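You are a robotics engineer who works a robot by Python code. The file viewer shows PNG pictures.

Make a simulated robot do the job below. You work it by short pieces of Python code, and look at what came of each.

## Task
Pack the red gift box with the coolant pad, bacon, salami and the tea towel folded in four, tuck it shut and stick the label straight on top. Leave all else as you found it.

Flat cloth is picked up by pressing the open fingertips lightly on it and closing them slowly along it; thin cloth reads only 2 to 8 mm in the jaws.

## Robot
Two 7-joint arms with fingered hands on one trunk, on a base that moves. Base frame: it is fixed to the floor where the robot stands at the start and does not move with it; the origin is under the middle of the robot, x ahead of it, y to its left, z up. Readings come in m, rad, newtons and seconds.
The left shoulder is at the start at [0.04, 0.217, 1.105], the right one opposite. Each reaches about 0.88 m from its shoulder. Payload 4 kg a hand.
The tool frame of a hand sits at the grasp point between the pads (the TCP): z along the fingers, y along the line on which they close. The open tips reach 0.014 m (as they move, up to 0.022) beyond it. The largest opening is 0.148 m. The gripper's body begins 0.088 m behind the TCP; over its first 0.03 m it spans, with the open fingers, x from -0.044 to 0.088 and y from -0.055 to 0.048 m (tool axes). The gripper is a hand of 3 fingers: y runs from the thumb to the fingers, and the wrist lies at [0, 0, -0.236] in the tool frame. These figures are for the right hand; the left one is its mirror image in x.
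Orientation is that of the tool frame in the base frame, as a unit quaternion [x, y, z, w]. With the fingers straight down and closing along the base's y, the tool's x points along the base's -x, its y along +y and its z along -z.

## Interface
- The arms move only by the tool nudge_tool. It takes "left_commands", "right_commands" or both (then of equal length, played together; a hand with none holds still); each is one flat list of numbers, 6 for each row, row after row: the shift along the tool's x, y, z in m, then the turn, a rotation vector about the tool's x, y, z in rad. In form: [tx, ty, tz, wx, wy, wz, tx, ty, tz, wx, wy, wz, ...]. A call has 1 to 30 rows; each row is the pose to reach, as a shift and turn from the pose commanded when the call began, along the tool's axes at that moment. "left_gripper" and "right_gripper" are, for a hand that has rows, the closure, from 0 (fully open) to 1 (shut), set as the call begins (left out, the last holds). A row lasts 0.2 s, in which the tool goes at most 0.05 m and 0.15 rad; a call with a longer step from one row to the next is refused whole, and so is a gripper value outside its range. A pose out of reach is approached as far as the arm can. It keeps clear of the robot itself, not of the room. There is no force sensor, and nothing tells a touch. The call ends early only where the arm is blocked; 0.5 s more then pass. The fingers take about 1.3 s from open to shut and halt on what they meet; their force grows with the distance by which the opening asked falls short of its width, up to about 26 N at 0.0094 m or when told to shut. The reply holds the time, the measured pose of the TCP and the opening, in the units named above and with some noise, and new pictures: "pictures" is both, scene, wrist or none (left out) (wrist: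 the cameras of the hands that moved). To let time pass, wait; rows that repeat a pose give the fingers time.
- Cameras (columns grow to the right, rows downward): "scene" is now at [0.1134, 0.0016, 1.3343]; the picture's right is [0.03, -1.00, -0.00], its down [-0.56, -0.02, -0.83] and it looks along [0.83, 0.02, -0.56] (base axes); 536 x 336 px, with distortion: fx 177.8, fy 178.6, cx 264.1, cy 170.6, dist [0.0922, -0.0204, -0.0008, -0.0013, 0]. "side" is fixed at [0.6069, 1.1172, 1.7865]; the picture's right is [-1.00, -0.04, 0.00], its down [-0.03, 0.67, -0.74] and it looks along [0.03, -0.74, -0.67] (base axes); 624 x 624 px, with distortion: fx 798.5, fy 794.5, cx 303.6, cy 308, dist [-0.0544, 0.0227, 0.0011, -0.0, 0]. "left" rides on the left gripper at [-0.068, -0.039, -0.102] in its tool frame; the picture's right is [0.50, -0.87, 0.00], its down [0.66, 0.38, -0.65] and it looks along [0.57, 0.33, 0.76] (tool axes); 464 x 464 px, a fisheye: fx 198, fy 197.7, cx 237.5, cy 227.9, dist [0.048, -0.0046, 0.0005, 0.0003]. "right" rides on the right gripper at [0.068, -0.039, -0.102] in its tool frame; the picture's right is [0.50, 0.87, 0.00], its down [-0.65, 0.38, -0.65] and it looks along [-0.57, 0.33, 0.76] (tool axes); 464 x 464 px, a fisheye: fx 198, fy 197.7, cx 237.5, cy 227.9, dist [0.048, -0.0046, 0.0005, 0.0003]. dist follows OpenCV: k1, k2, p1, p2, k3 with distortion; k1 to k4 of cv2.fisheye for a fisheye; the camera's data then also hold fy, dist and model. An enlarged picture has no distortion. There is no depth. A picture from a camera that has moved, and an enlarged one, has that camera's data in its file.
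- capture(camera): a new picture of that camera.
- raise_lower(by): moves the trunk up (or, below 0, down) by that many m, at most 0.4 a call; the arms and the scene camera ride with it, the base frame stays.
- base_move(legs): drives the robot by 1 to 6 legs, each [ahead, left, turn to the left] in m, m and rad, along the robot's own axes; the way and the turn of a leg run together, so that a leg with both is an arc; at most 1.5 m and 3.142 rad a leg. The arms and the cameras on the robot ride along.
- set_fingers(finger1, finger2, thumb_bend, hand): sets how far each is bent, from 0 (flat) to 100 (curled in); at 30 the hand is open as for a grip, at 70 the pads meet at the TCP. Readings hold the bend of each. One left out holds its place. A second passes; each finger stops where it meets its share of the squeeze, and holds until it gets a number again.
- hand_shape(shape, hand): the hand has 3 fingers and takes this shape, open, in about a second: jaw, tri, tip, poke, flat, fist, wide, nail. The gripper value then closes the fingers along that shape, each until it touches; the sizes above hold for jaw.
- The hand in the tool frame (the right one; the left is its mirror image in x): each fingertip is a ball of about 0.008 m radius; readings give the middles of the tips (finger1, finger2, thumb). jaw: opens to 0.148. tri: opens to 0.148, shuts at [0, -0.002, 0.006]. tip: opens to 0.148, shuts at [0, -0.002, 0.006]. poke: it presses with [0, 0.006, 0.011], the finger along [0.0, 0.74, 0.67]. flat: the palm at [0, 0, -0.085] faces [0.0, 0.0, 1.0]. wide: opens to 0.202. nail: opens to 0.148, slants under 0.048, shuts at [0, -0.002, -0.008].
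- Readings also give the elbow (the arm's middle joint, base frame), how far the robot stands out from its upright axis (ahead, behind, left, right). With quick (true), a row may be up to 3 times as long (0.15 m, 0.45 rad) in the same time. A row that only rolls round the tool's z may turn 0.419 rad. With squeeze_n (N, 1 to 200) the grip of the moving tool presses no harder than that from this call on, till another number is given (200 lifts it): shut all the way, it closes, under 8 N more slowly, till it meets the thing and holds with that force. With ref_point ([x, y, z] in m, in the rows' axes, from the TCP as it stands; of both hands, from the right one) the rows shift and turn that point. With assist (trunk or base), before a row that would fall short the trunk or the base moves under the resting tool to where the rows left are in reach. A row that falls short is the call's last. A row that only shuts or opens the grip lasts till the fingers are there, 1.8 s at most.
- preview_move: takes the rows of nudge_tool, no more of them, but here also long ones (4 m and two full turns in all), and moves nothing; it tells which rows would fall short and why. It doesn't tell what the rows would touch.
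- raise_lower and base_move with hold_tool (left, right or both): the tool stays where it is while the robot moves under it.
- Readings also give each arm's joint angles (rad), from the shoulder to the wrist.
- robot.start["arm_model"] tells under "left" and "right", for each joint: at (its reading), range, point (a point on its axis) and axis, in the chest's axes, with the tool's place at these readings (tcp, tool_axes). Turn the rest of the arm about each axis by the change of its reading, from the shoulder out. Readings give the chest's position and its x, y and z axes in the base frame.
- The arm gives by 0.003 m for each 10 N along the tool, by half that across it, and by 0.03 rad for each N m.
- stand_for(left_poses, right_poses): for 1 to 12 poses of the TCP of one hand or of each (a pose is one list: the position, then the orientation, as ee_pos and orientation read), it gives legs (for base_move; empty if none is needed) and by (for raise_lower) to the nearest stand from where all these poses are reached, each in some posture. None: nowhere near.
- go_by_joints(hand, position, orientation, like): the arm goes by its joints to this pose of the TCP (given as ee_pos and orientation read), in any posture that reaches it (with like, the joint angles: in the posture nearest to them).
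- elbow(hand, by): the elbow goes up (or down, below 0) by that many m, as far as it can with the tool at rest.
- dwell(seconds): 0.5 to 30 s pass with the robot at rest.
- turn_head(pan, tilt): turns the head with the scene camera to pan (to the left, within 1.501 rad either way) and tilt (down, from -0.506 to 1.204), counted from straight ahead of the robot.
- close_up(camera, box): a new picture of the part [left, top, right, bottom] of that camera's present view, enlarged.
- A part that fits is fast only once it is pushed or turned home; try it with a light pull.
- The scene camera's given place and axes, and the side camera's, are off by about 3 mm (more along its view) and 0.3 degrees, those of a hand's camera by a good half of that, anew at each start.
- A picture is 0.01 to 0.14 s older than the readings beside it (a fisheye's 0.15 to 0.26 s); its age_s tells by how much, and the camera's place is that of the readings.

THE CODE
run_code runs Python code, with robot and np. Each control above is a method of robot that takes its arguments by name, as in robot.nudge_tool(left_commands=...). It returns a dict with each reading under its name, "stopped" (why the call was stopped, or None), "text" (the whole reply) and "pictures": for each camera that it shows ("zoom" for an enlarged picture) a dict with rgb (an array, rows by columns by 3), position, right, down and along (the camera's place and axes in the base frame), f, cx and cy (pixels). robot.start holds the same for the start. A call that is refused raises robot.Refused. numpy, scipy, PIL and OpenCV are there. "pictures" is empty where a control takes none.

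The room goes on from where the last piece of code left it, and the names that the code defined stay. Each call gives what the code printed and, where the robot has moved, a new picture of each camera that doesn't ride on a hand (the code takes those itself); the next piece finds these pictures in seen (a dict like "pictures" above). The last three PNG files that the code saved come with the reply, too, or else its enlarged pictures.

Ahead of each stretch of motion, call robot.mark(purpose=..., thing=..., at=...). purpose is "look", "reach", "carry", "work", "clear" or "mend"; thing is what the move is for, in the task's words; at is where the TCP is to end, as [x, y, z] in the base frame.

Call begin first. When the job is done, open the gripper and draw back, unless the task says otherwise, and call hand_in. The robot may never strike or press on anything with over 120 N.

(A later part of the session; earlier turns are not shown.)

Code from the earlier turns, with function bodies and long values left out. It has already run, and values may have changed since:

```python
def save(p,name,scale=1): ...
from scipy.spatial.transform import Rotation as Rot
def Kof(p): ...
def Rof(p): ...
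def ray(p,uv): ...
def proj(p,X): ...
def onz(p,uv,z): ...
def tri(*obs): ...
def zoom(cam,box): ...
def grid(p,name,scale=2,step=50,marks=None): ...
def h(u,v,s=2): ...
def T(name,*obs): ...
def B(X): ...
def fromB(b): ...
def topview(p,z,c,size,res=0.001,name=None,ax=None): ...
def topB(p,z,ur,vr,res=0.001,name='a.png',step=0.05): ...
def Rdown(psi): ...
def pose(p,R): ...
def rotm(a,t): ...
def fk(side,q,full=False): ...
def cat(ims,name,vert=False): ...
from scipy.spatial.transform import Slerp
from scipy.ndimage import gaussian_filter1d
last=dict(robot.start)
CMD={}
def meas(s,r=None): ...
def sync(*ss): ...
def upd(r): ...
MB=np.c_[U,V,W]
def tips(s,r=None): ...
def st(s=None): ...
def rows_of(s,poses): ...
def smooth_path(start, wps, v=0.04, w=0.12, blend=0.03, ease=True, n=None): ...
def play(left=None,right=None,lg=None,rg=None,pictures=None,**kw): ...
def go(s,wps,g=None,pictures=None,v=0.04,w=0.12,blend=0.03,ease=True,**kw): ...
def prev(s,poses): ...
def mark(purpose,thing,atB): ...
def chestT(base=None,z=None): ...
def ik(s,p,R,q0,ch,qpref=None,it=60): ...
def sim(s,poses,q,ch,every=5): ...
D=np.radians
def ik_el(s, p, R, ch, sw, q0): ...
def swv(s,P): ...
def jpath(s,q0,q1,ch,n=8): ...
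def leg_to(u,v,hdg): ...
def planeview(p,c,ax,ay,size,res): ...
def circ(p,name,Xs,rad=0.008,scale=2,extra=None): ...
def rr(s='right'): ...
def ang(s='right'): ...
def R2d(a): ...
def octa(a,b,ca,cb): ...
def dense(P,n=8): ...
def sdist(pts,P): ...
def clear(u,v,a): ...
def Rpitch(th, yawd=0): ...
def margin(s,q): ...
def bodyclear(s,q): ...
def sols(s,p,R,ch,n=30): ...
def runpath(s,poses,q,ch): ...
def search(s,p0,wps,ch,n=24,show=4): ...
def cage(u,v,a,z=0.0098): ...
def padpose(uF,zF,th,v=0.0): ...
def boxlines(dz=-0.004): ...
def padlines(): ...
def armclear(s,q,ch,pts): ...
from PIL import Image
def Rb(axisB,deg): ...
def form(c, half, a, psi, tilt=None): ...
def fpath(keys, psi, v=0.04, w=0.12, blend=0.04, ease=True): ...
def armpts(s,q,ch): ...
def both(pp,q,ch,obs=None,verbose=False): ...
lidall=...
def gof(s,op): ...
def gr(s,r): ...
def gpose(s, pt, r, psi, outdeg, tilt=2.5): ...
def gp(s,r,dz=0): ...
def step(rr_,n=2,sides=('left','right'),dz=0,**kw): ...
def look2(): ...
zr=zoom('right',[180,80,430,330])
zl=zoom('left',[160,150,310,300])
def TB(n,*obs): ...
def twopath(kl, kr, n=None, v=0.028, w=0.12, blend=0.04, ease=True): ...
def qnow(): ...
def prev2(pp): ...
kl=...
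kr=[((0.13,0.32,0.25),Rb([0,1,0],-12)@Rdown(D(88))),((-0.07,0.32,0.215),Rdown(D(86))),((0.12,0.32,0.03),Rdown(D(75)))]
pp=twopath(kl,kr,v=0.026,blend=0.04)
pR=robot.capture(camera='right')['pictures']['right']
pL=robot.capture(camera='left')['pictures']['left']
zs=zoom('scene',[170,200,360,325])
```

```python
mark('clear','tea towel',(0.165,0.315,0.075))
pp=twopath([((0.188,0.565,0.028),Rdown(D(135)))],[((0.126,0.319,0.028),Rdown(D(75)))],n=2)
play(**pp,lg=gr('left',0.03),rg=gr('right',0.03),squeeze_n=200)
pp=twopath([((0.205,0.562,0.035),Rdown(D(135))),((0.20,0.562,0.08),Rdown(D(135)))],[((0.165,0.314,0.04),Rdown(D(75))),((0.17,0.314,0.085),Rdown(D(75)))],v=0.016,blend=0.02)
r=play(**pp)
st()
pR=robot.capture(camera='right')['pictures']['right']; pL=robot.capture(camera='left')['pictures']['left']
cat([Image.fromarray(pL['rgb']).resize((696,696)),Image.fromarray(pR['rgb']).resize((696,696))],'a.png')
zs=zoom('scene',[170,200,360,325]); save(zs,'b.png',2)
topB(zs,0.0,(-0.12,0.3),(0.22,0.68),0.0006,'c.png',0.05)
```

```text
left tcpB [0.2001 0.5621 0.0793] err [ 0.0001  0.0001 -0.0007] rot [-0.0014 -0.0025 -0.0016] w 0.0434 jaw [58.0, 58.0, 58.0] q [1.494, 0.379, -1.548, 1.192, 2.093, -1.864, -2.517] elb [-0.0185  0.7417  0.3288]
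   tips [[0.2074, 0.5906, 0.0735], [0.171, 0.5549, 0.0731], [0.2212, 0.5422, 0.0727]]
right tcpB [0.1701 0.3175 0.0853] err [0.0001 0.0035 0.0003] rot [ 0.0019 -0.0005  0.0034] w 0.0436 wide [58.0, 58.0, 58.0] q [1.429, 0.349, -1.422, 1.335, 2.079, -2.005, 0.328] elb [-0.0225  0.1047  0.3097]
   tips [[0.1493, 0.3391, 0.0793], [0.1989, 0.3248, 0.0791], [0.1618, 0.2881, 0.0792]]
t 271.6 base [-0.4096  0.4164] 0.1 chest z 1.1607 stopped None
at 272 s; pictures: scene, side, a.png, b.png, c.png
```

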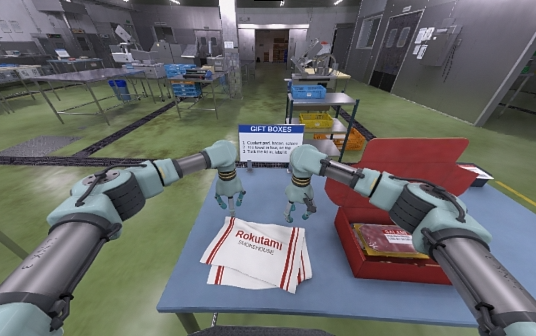

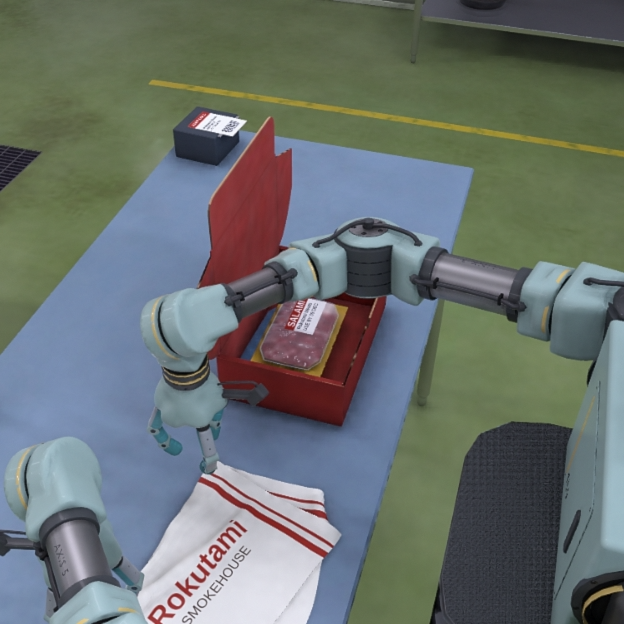

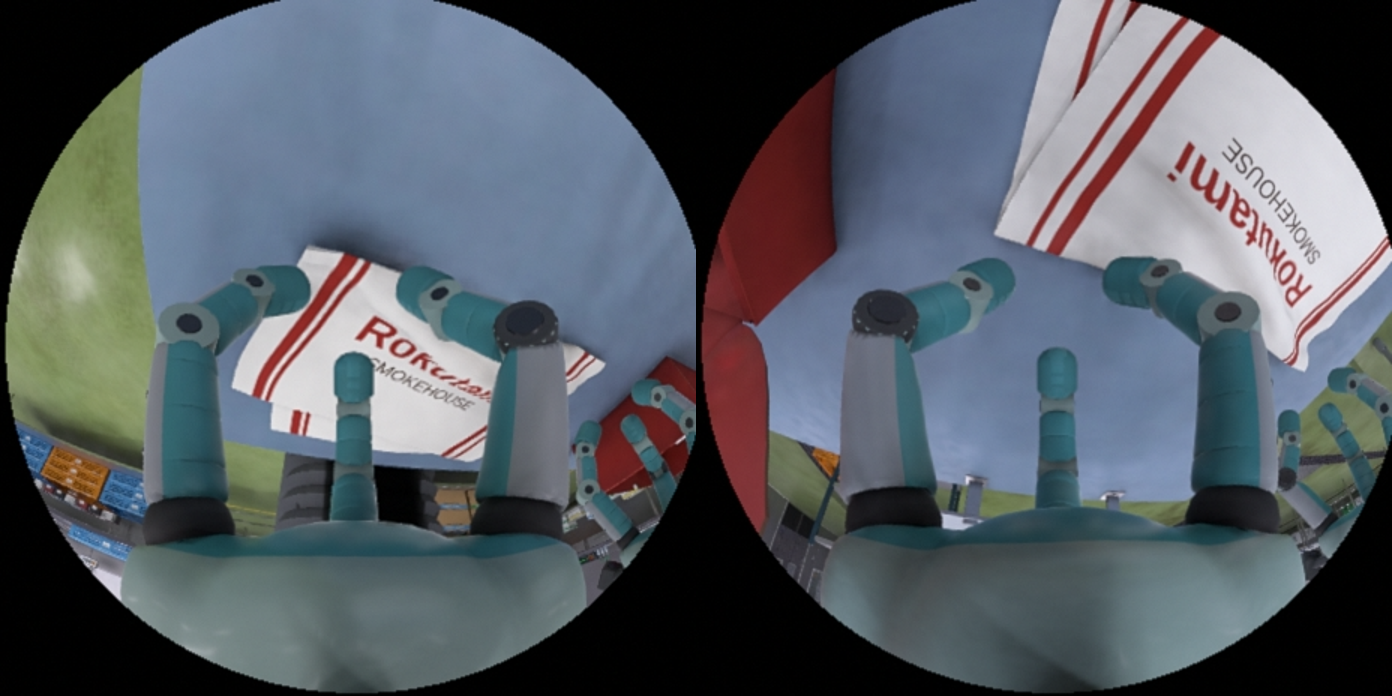

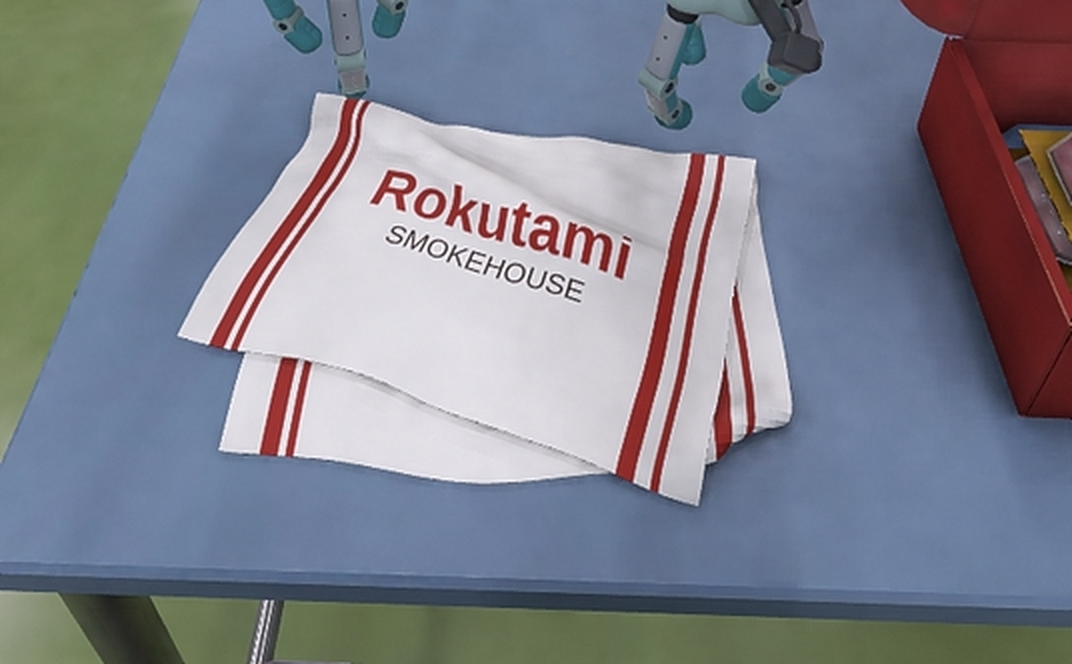

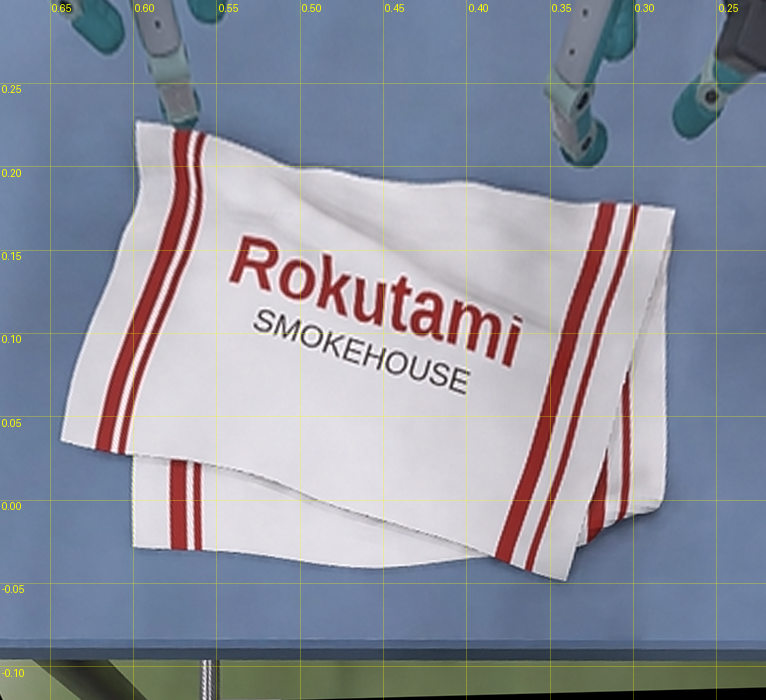

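```python
def tpose(pt,r,psi,dirdeg,tilt):
    d=np.array([np.cos(D(dirdeg)),np.sin(D(dirdeg)),0]); Tm=rotm(np.cross([0,0,1],d),D(tilt))
    return np.array(pt)-Tm@(r*d+[0,0,-0.006]), MB@Tm@MB.T@Rdown(D(psi))
mark('mend','tea towel',(-0.038,0.375,0.02))
tl=lambda p: tpose(p,0.03,150,90,16)
tr=lambda p: tpose(p,0.03,75,255,16)
pp=twopath([tl((0.02,0.54,0.06)),tl((-0.027,0.535,0.022))],[tr((0.02,0.345,0.06)),tr((-0.039,0.347,0.022))],v=0.035)
q=both(pp,qnow(),chestT(),lidall); prev2(pp)
r=play(**pp)
st()
pR=robot.capture(camera='right')['pictures']['right']; pL=robot.capture(camera='left')['pictures']['left']
cat([Image.fromarray(pL['rgb']).resize((696,696)),Image.fromarray(pR['rgb']).resize((696,696))],'a.png')
topB(pR,0.0,(-0.1,0.06),(0.25,0.43),0.0003,'b.png',0.02)
topB(pL,0.0,(-0.1,0.06),(0.47,0.67),0.0003,'c.png',0.02)
```

```text
left margin 0.32 jump 0.16 err 0.000 body 0.090 obs 0.339 [ 1.49  0.4  -1.55  1.24  2.09 -1.85 -2.49] [ 1.31  0.7  -1.59  2.19  1.76 -1.5  -1.74]
   right margin 0.29 jump 0.13 err 0.000 body 0.070 obs 0.104 [ 1.41  0.37 -1.41  1.37  2.06 -1.98  0.33] [ 1.17  0.56 -1.43  2.22  1.7  -1.74  0.84]
   arm-arm 0.135
['every row is in reach', 'left fingertips at the last pose, as now bent (base frame): [[0.653, 0.687, 0.826], [0.618, 0.653, 0.838], [0.667, 0.64, 0.838]]', 'right fingertips at the last pose, as now bent (base frame): [[0.592, 0.562, 0.838], [0.638, 0.536, 0.838], [0.593, 0.511, 0.825]]']
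left tcpB [-0.0274  0.5088  0.0365] err [-0.0004  0.001   0.0005] rot [ 0.0014 -0.0008 -0.0012] w 0.0434 jaw [58.0, 58.0, 58.0] q [1.328, 0.7, -1.599, 2.199, 1.761, -1.491, -1.724] elb [-0.0758  0.8492  0.2853]
   tips [[-0.0278, 0.5355, 0.0227], [-0.0537, 0.4931, 0.0345], [-0.0019, 0.4937, 0.034]]
right tcpB [-0.0332  0.3754  0.0372] err [-0.0012  0.0021  0.0012] rot [ 0.0003 -0.0023 -0.002 ] w 0.0436 wide [58.0, 58.0, 58.0] q [1.168, 0.557, -1.424, 2.239, 1.703, -1.752, 0.859] elb [-0.0681  0.0342  0.2303]
   tips [[-0.0538, 0.3979, 0.0356], [-0.0041, 0.3839, 0.0353], [-0.0405, 0.3488, 0.0228]]
t 274.2 base [-0.4096  0.4164] 0.1 chest z 1.1603 stopped None
at 274 s; pictures: scene, side, a.png, b.png, c.png
```

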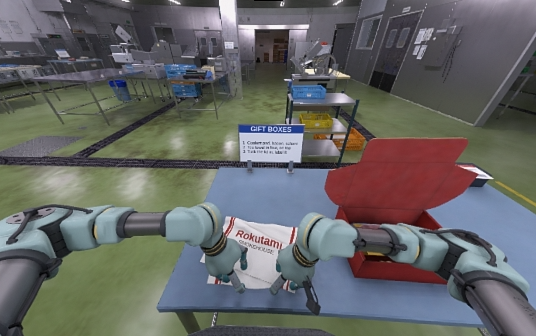

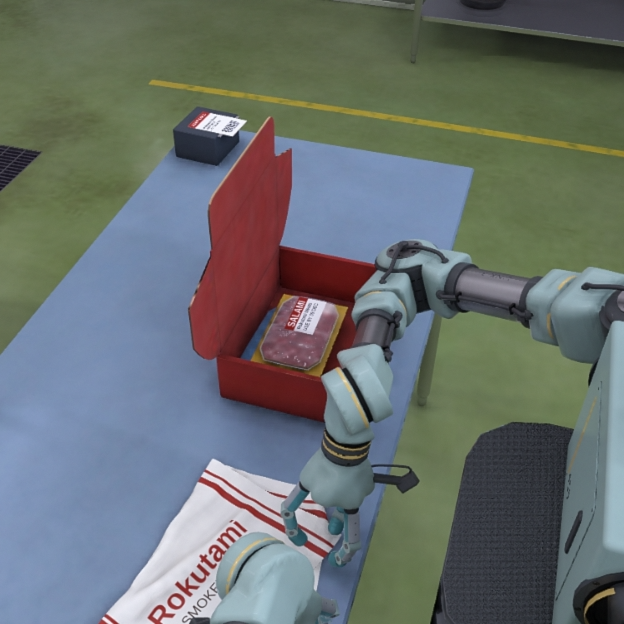

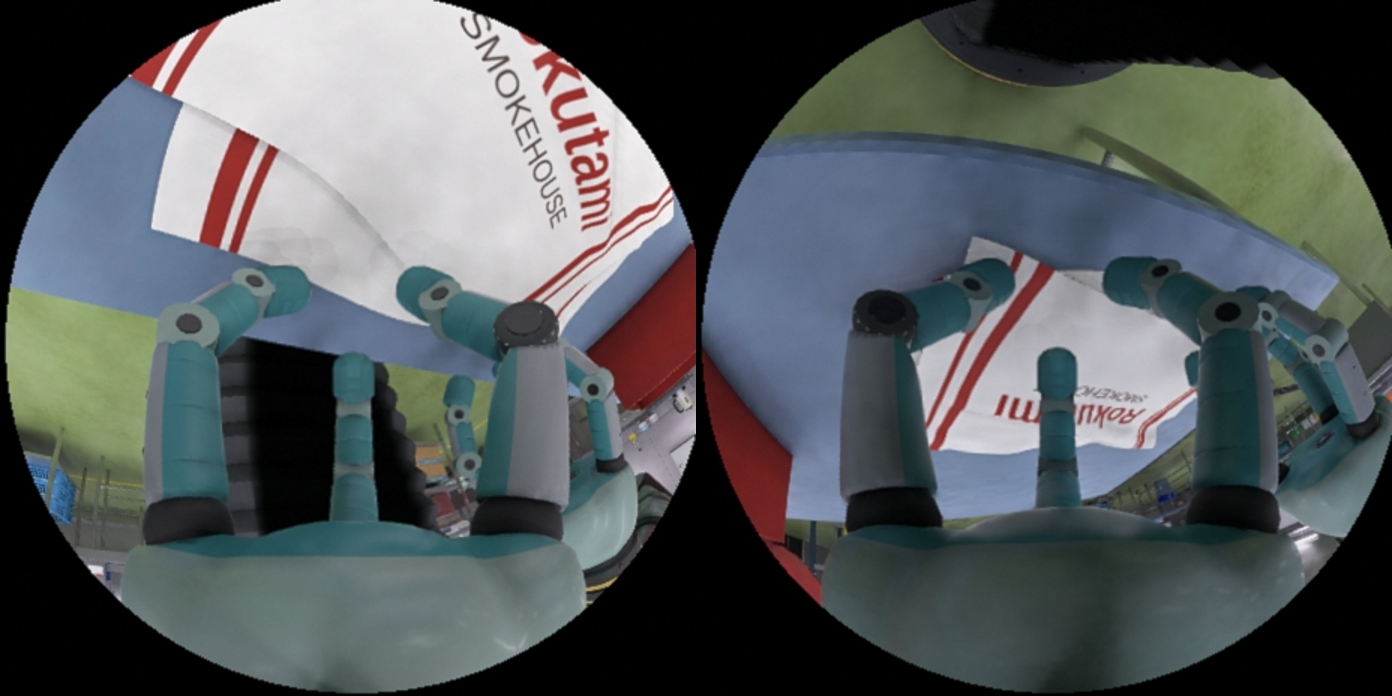

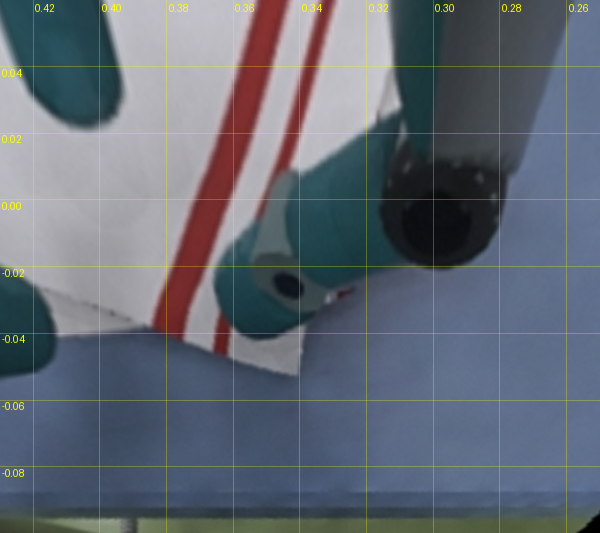

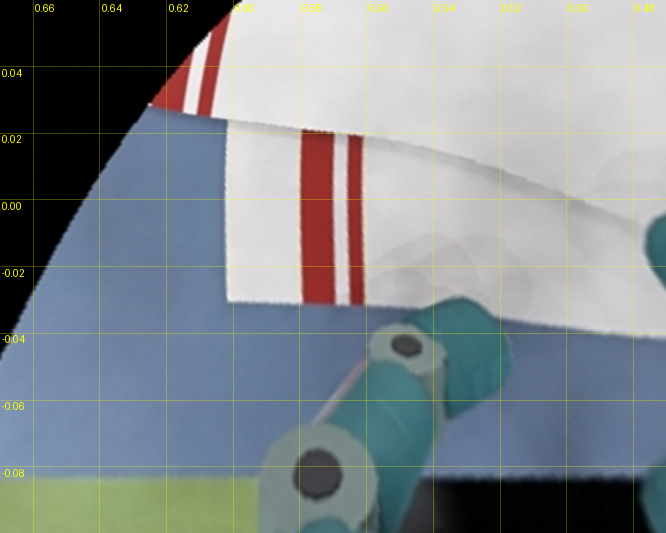

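```python
mark('mend','tea towel',(-0.033,0.335,0.018))
pp=twopath([tl((-0.028,0.535,0.003))],[tr((-0.042,0.347,0.0035))],n=3)
play(**pp); st()
r=go('right',[tr((-0.039,0.312,0.0035))],v=0.008)
st()
pR=robot.capture(camera='right')['pictures']['right']; pL=robot.capture(camera='left')['pictures']['left']
cat([Image.fromarray(pL['rgb']).resize((696,696)),Image.fromarray(pR['rgb']).resize((696,696))],'a.png')
zs=zoom('scene',[170,200,360,325]); save(zs,'b.png',2)
topB(pL,0.0,(-0.1,0.2),(0.27,0.67),0.0006,'c.png',0.05)
```

```text
left tcpB [-0.0274  0.5077  0.0192] err [ 0.0006 -0.0001  0.0022] rot [-0.0022 -0.0023 -0.0015] w 0.0436 jaw [59.0, 58.0, 58.0] q [1.285, 0.696, -1.606, 2.18, 1.71, -1.477, -1.742] elb [-0.0787  0.8474  0.2716]
   tips [[-0.0277, 0.5328, 0.0067], [-0.0537, 0.492, 0.0172], [-0.002, 0.4925, 0.0166]]
right tcpB [-0.0379  0.3747  0.0179] err [-0.0029  0.0014  0.0004] rot [ 0.0007 -0.0001 -0.0036] w 0.0437 wide [58.0, 58.0, 58.0] q [1.124, 0.557, -1.436, 2.225, 1.651, -1.74, 0.834] elb [-0.0708  0.0348  0.2217]
   tips [[-0.0585, 0.3972, 0.0163], [-0.0088, 0.3833, 0.016], [-0.045, 0.3501, 0.006]]
t 275.4 base [-0.4096  0.4164] 0.1 chest z 1.1595 stopped None
left tcpB [-0.0275  0.5072  0.0196] err [ 0.0005 -0.0006  0.0026] rot [-0.0046 -0.0014 -0.0038] w 0.0437 jaw [59.0, 58.0, 58.0] q [1.286, 0.695, -1.607, 2.18, 1.712, -1.477, -1.74] elb [-0.0811  0.8456  0.272 ]
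   tips [[-0.0268, 0.5336, 0.0075], [-0.0538, 0.4915, 0.0177], [-0.002, 0.4921, 0.0169]]
right tcpB [-0.0328  0.3413  0.0201] err [-0.0009  0.003   0.0026] rot [-0.0017 -0.0015 -0.0038] w 0.0437 wide [58.0, 58.0, 58.0] q [1.115, 0.658, -1.412, 2.248, 1.663, -1.705, 0.745] elb [-0.0914  0.0008  0.2245]
   tips [[-0.0535, 0.3637, 0.0185], [-0.0038, 0.3499, 0.0183], [-0.0402, 0.3147, 0.0061]]
t 277.3 base [-0.4096  0.4164] 0.1 chest z 1.1595 stopped None
at 277 s; pictures: scene, side, a.png, b.png, c.png
```

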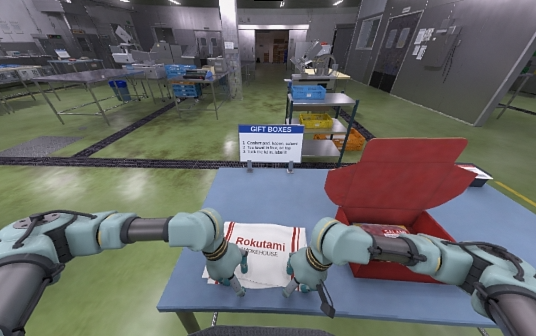

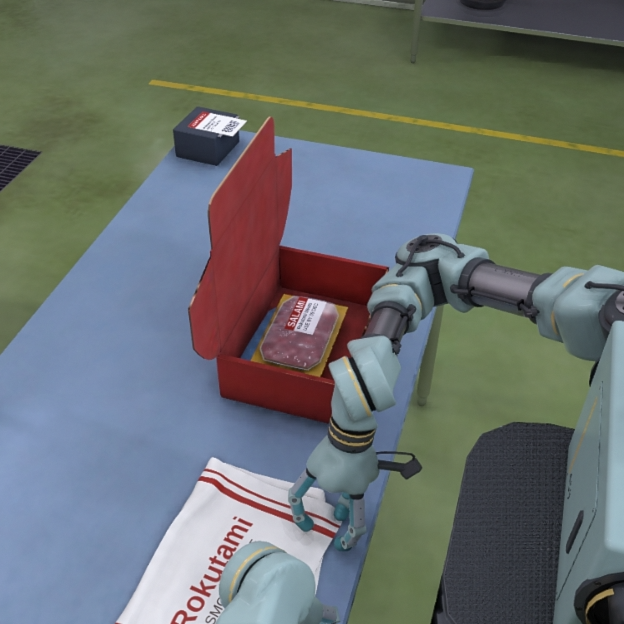

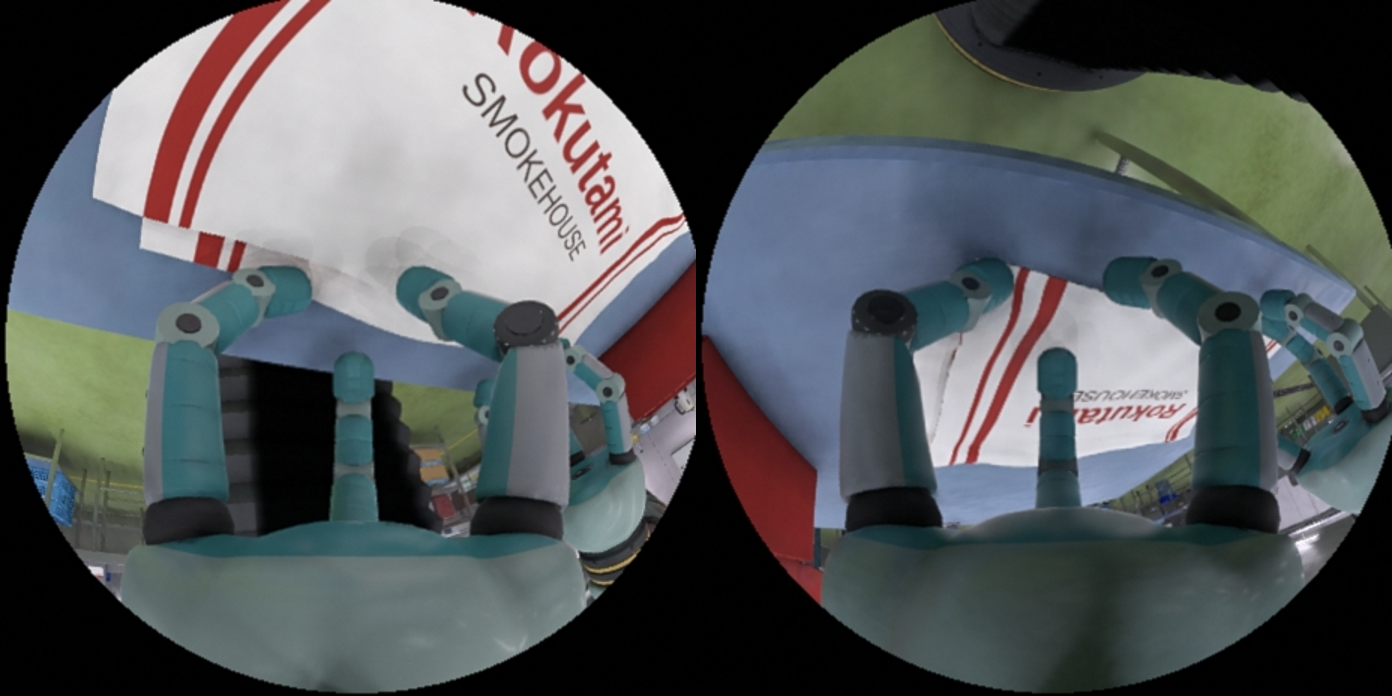

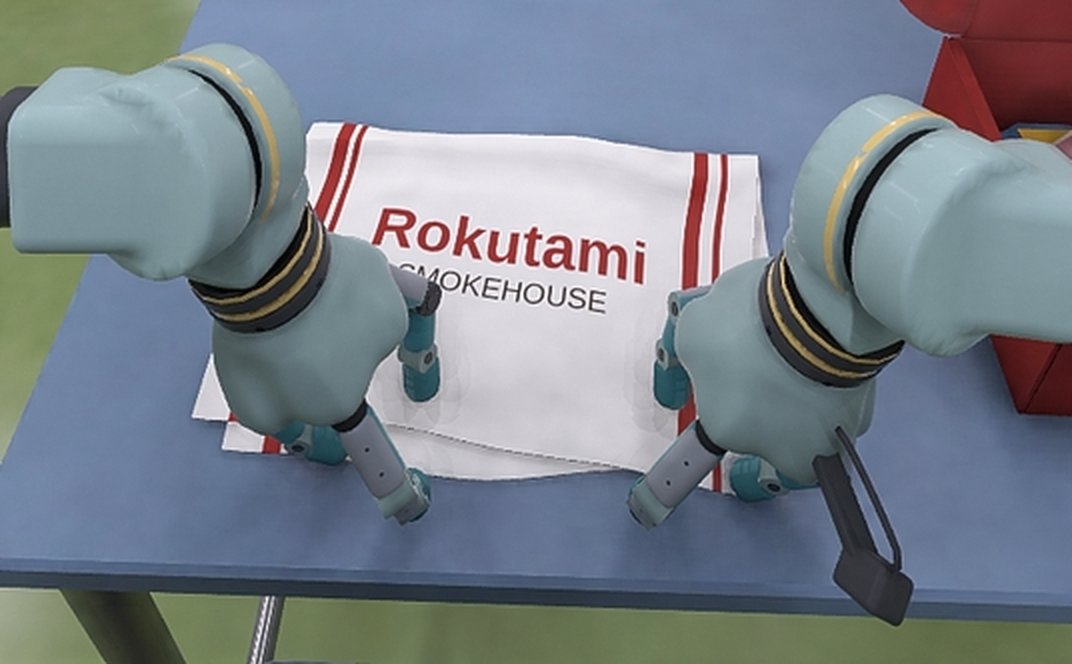

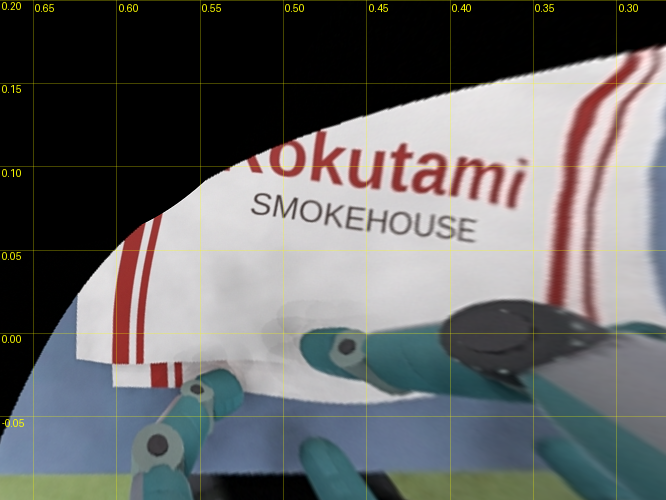

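```python
mark('mend','tea towel',(-0.02,0.32,0.018))
r=go('right',[tr((-0.027,0.292,0.0038))],v=0.008)
st('right')
pR=robot.capture(camera='right')['pictures']['right']; pL=robot.capture(camera='left')['pictures']['left']
cat([Image.fromarray(pL['rgb']).resize((696,696)),Image.fromarray(pR['rgb']).resize((696,696))],'a.png')
zs=zoom('scene',[170,200,360,325]); save(zs,'b.png',2)
topB(pL,0.0,(-0.1,0.2),(0.27,0.67),0.0006,'c.png',0.05)
```

```text
right tcpB [-0.021   0.3204  0.02  ] err [-0.001   0.0021  0.0022] rot [-0.0017 -0.0015 -0.0038] w 0.0443 wide [58.0, 58.0, 58.0] q [1.11, 0.712, -1.389, 2.222, 1.682, -1.677, 0.653] elb [-0.1011 -0.0118  0.227 ]
   tips [[-0.0416, 0.3429, 0.0184], [0.0081, 0.329, 0.0182], [-0.0284, 0.2938, 0.006]]
t 278.6 base [-0.4096  0.4164] 0.1 chest z 1.1595 stopped None
at 279 s; pictures: scene, side, a.png, b.png, c.png
```

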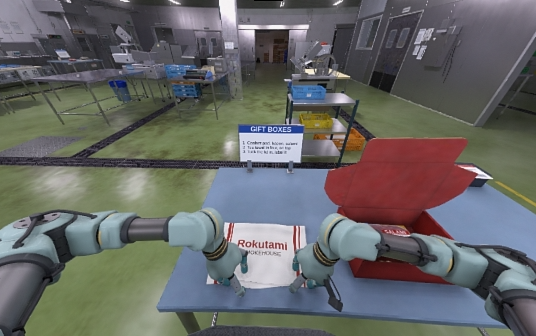

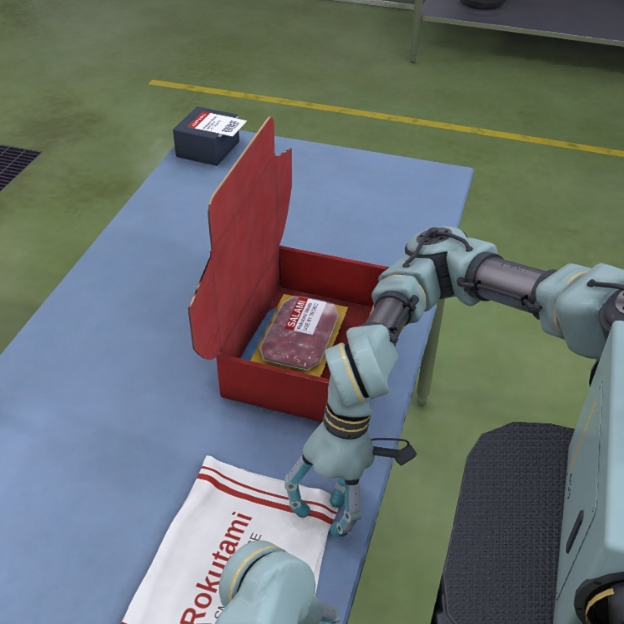

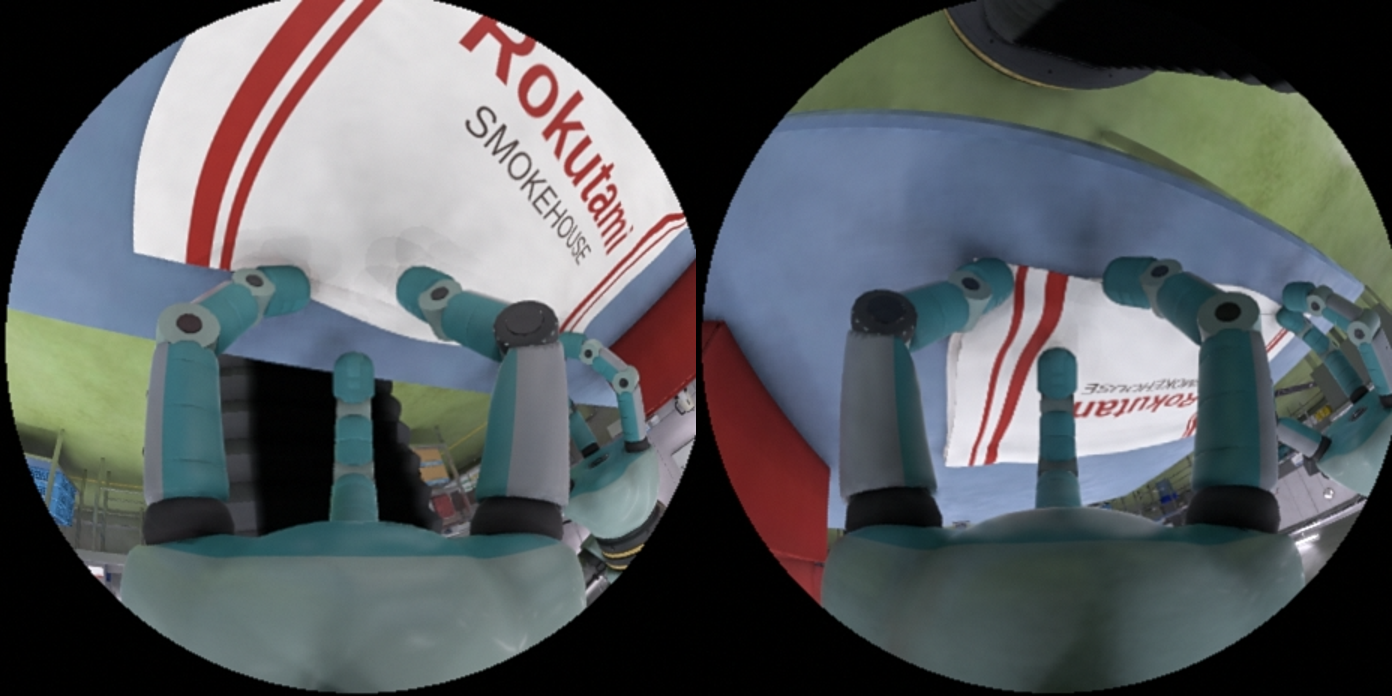

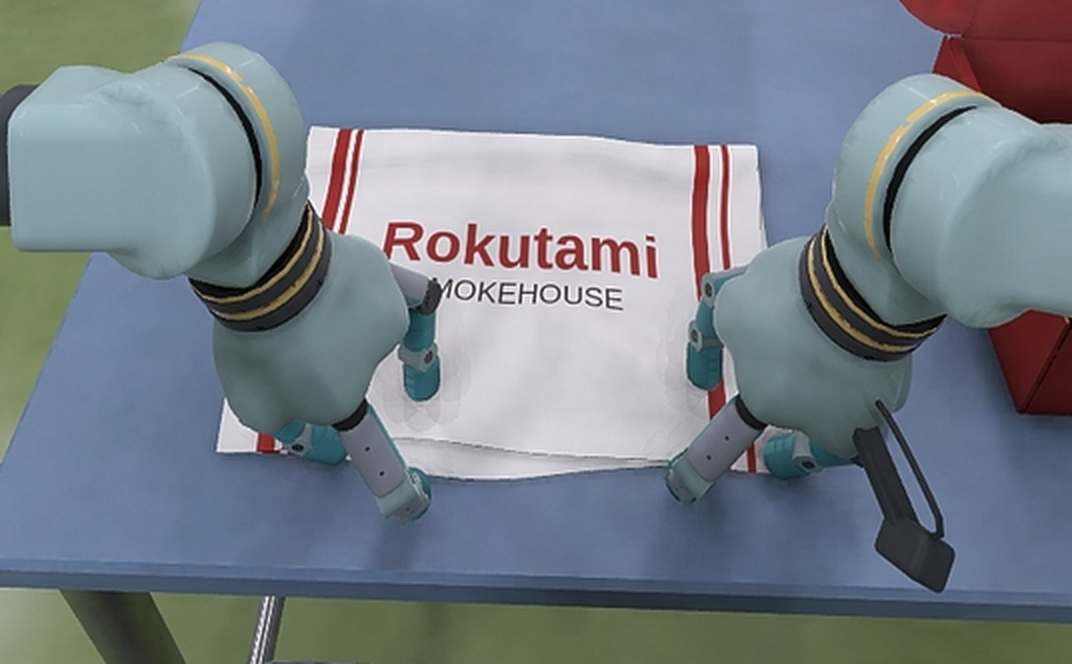

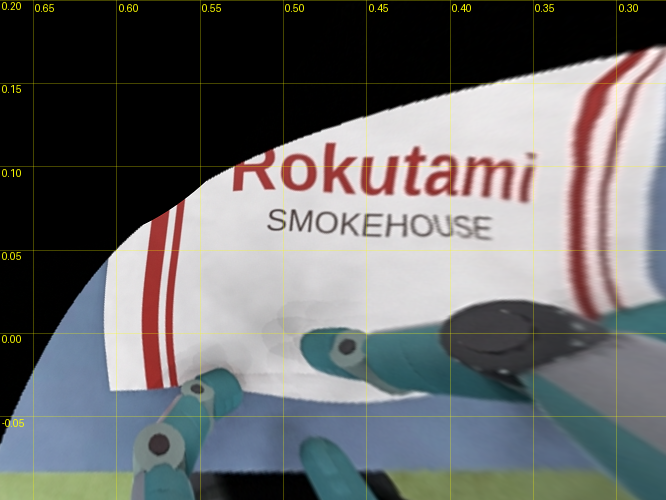

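```python
ps=robot.capture(camera='side')['pictures']['side']
topB(zs,0.004,(-0.1,0.26),(0.24,0.66),0.0006,'a.png',0.05)
topB(ps,0.004,(-0.1,0.26),(0.24,0.66),0.0006,'b.png',0.05)
GP={'left':((0.166,0.441,0.0065),180,0),'right':((-0.012,0.443,0.0065),0,180)}
r0=0.062
kl=[tl((-0.02,0.54,0.04)),gp('left',r0,0.05)[0]-[0.09,-0.06,0],gp('left',r0,0.035),gp('left',r0,0.018)]
kl[1]=(kl[1],Rdown(D(168)))
kr=[tr((-0.027,0.292,0.035)),((-0.03,0.36,0.06),Rdown(D(42))),gp('right',r0,0.035),gp('right',r0,0.018)]
pp=twopath(kl,kr,v=0.035,blend=0.02)
q=both(pp,qnow(),chestT(),lidall); prev2(pp); print(len(pp['left']))
```

```text
left margin 0.34 jump 0.11 err 0.000 body 0.091 obs 0.221 [ 1.3   0.69 -1.6   2.17  1.74 -1.48 -1.76] [ 1.46  0.09 -1.68  1.    2.   -1.66 -1.71]
   right margin 0.28 jump 0.17 err 0.000 body 0.077 obs 0.208 [ 1.12  0.72 -1.38  2.21  1.71 -1.68  0.64] [ 1.47  0.18 -1.75  1.93  1.96 -1.7   2.28]
   arm-arm 0.174
['every row is in reach', 'left fingertips at the last pose, as now bent (base frame): [[0.838, 0.568, 0.829], [0.825, 0.519, 0.829], [0.874, 0.532, 0.831]]', 'right fingertips at the last pose, as now bent (base frame): [[0.635, 0.626, 0.829], [0.622, 0.576, 0.829], [0.585, 0.612, 0.831]]']
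16
at 279 s; pictures: scene, side, a.png, b.png
```

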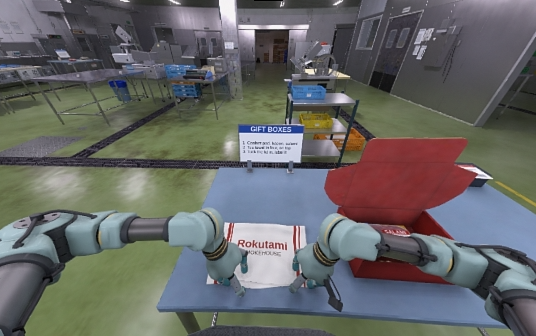

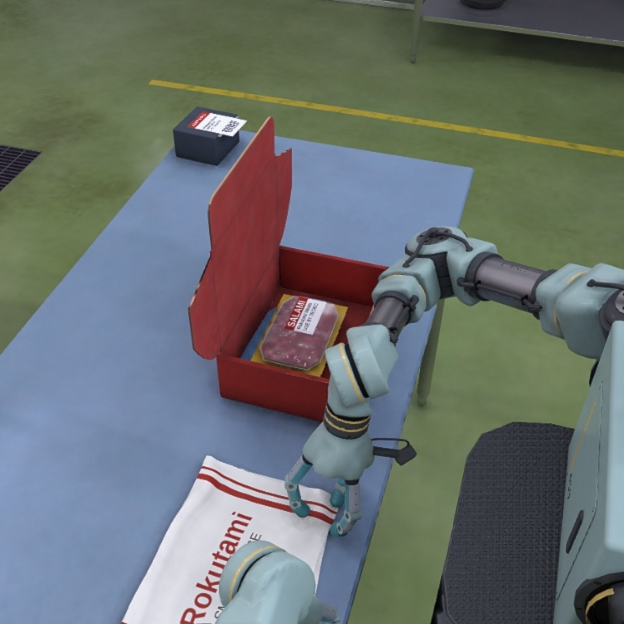

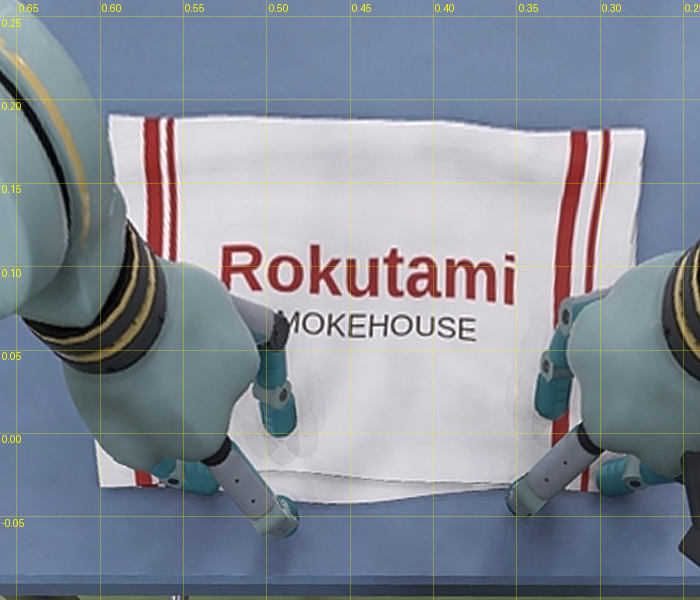

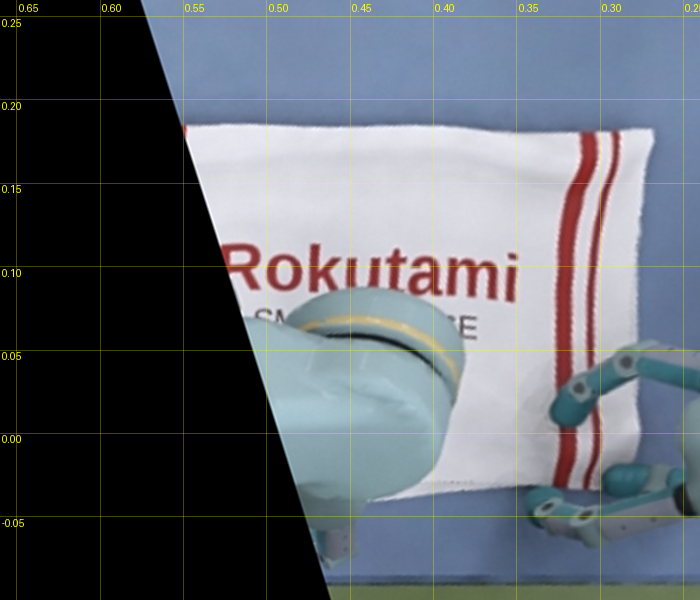

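```python
GP={'left':((0.160,0.436,0.0065),180,0),'right':((-0.012,0.441,0.0065),0,180)}
kl=[tl((-0.02,0.54,0.04)),(gp('left',r0,0.05)[0]-[0.09,-0.06,0],Rdown(D(168))),gp('left',r0,0.035),gp('left',r0,0.016)]
kr=[tr((-0.027,0.292,0.035)),((-0.03,0.36,0.06),Rdown(D(42))),gp('right',r0,0.035),gp('right',r0,0.016)]
pp=twopath(kl,kr,v=0.035,blend=0.02)
mark('reach','tea towel',gp('right',r0)[0])
play(left=pp['left'][:4],right=pp['right'][:4])
r=play(left=pp['left'][4:],right=pp['right'][4:],lg=gr('left',r0),rg=gr('right',r0),squeeze_n=4)
st()
pR=robot.capture(camera='right')['pictures']['right']; pL=robot.capture(camera='left')['pictures']['left']
cat([Image.fromarray(pL['rgb']).resize((696,696)),Image.fromarray(pR['rgb']).resize((696,696))],'a.png')
topB(pR,0.002,(-0.1,0.22),(0.24,0.66),0.0006,'b.png',0.05)
topB(pL,0.002,(-0.06,0.26),(0.24,0.66),0.0006,'c.png',0.05)
```

```text
left tcpB [0.19   0.4352 0.0311] err [-0.0008 -0.0008  0.0013] rot [-0.0012 -0.0026  0.0039] w 0.1069 jaw [41.0, 41.0, 41.0] q [1.468, 0.112, -1.681, 1.079, 2.0, -1.667, -1.656] elb [-0.0054  0.6441  0.3114]
   tips [[0.1606, 0.4878, 0.0236], [0.159, 0.3815, 0.023], [0.2508, 0.4349, 0.028]]
right tcpB [-0.043   0.4418  0.0291] err [-0.0003  0.0008 -0.0007] rot [ 0.0008  0.0013 -0.0034] w 0.1064 wide [41.0, 41.0, 42.0] q [1.468, 0.175, -1.751, 1.95, 1.958, -1.698, 2.304] elb [-0.006   0.1665  0.311 ]
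   tips [[-0.012, 0.495, 0.0215], [-0.0123, 0.3892, 0.0218], [-0.1052, 0.4417, 0.026]]
t 283.1 base [-0.4096  0.4164] 0.1 chest z 1.1581 stopped None
at 283 s; pictures: scene, side, a.png, b.png, c.png
```

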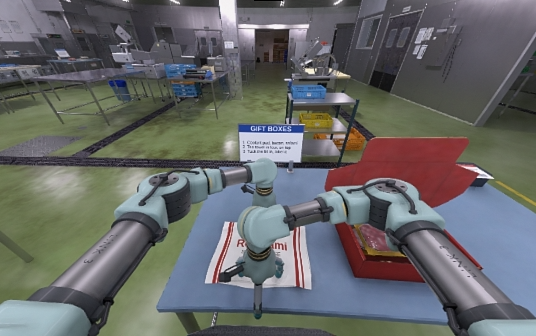

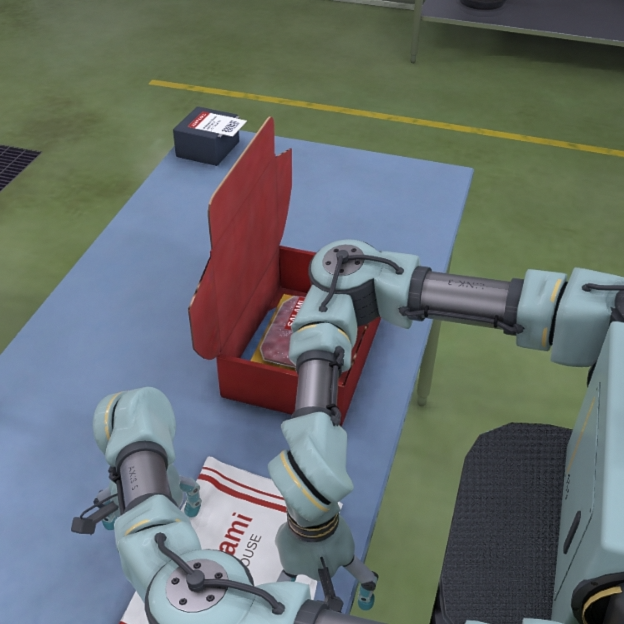

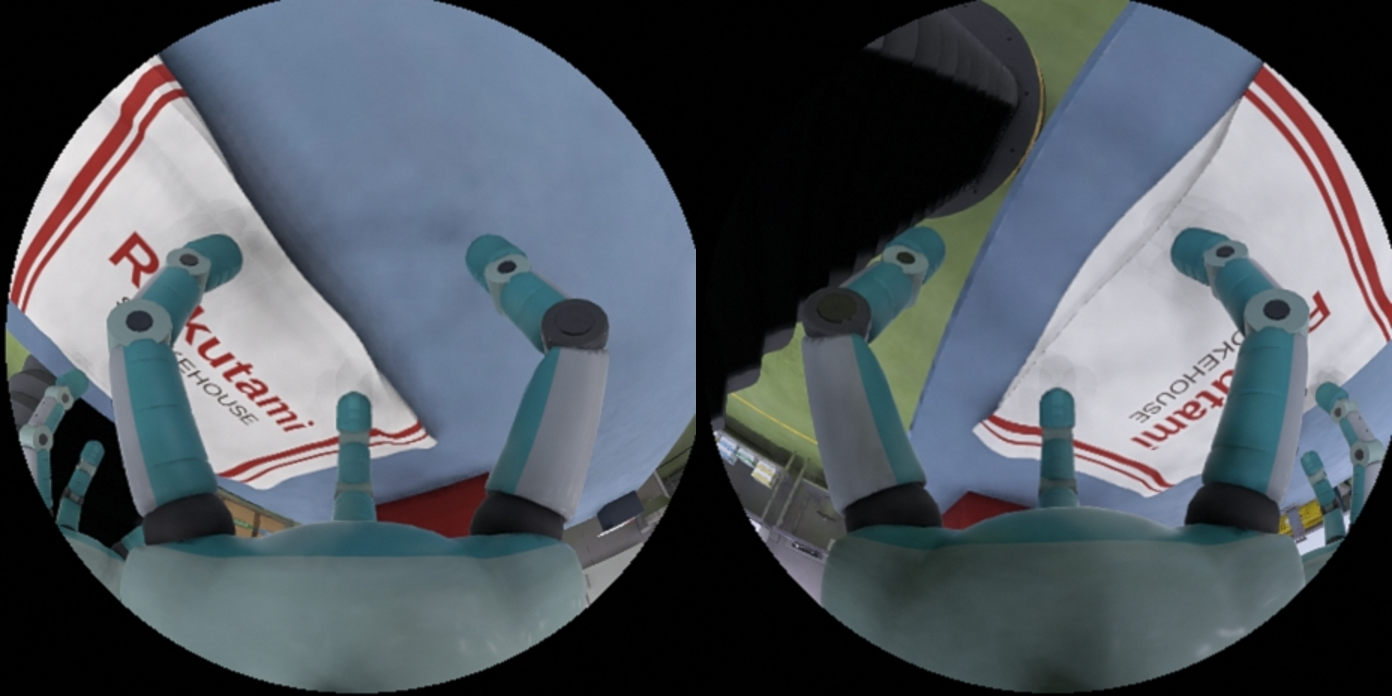

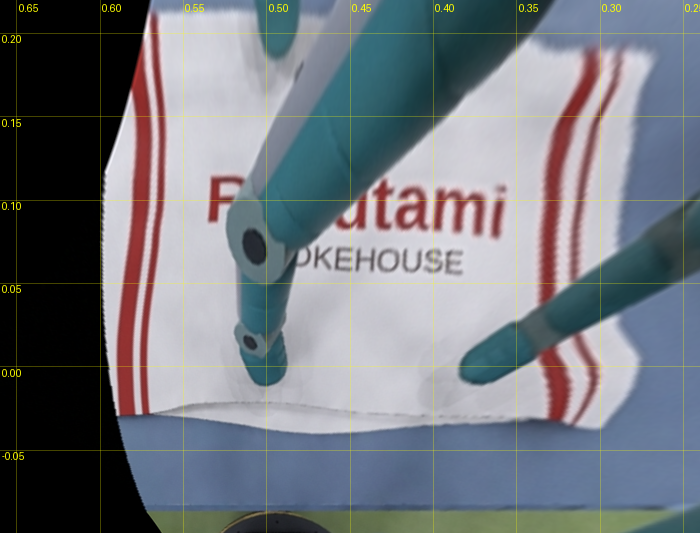

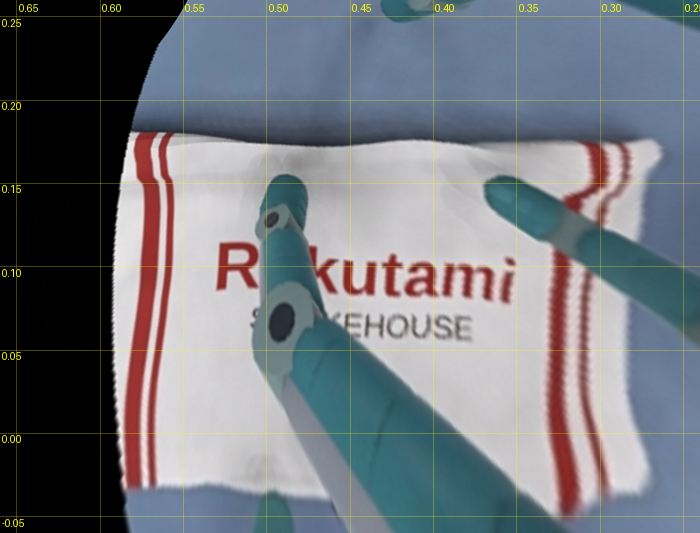

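```python
GP={'left':((0.157,0.4365,0.0058),180,0),'right':((-0.009,0.4405,0.0062),0,180)}
pp=twopath([gp('left',r0)],[gp('right',r0)],n=3)
r=play(**pp); st()
```

```text
left tcpB [0.1867 0.4355 0.0133] err [-0.001  -0.001   0.0002] rot [-0.0012 -0.0026  0.0039] w 0.1069 jaw [41.0, 41.0, 41.0] q [1.438, 0.108, -1.703, 1.072, 1.967, -1.618, -1.676] elb [-0.0055  0.6457  0.3051]
   tips [[0.1574, 0.4881, 0.0058], [0.1557, 0.3818, 0.0052], [0.2476, 0.4351, 0.0102]]
right tcpB [-0.0409  0.4427  0.0135] err [-0.0012  0.0022 -0.    ] rot [-0.0017  0.0045 -0.0035] w 0.1065 wide [41.0, 41.0, 42.0] q [1.422, 0.175, -1.765, 1.92, 1.908, -1.686, 2.276] elb [-0.0085  0.1699  0.3005]
   tips [[-0.0099, 0.4959, 0.0061], [-0.0103, 0.3901, 0.0061], [-0.1031, 0.4426, 0.0102]]
t 284.2 base [-0.4095  0.4164] 0.1 chest z 1.1632 stopped None
at 284 s; pictures: scene, side
```

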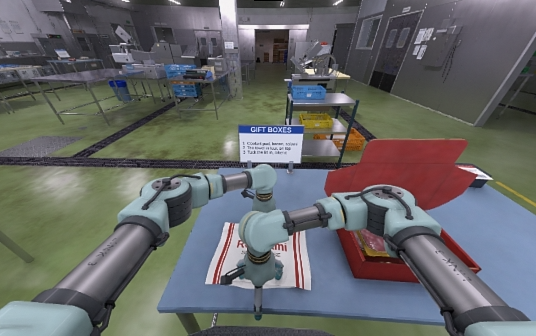

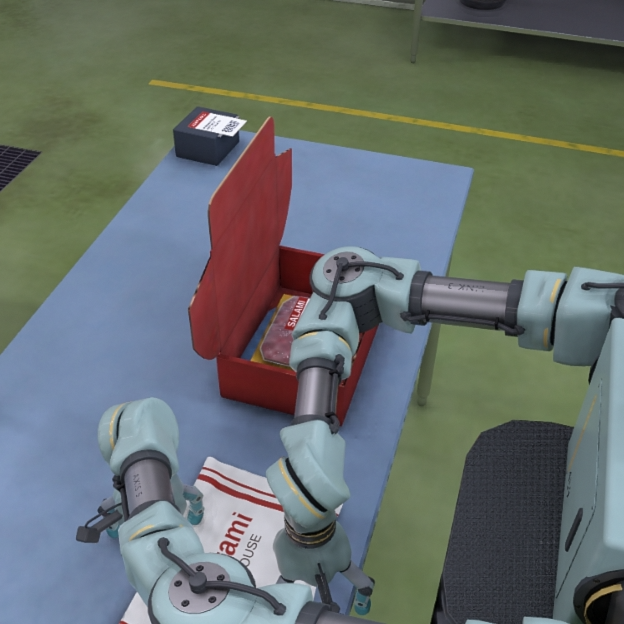

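```python
GP={'left':((0.157,0.4370,0.0038),180,0),'right':((-0.009,0.4400,0.0042),0,180)}
pp=twopath([gp('left',r0)],[gp('right',r0)],n=1)
r=play(**pp); st()
step(0.053,n=3)
look2()
```

```text
left tcpB [0.1871 0.4368 0.0127] err [-0.0006 -0.0002  0.0016] rot [-0.004  -0.0022  0.0039] w 0.1079 jaw [41.0, 41.0, 41.0] q [1.436, 0.106, -1.702, 1.063, 1.969, -1.62, -1.682] elb [-0.005   0.6415  0.3043]
   tips [[0.1576, 0.4905, 0.0063], [0.1559, 0.3832, 0.0059], [0.248, 0.4365, 0.0094]]
right tcpB [-0.0399  0.4415  0.0124] err [-0.0002  0.0015  0.0009] rot [-0.0024 -0.0012 -0.0033] w 0.1064 wide [41.0, 41.0, 41.0] q [1.424, 0.175, -1.766, 1.918, 1.906, -1.688, 2.276] elb [-0.0085  0.1699  0.3005]
   tips [[-0.0094, 0.4951, 0.0057], [-0.0092, 0.3889, 0.0053], [-0.1021, 0.4414, 0.0091]]
t 285.1 base [-0.4096  0.4164] 0.1 chest z 1.1631 stopped None
r 0.053 t 286.3
   left 0.0893 [46.0, 47.0, 45.0] [0.1829 0.4366 0.0145] [[0.157, 0.4815, 0.0075], [0.1575, 0.3927, 0.0082], [0.2356, 0.4361, 0.0101]]
   right 0.0866 [48.0, 47.0, 46.0] [-0.0353  0.4427  0.0136] [[-0.0103, 0.4856, 0.0074], [-0.0104, 0.4003, 0.0072], [-0.0888, 0.4415, 0.0098]]
at 287 s; pictures: scene, side, a.png, b.png
```

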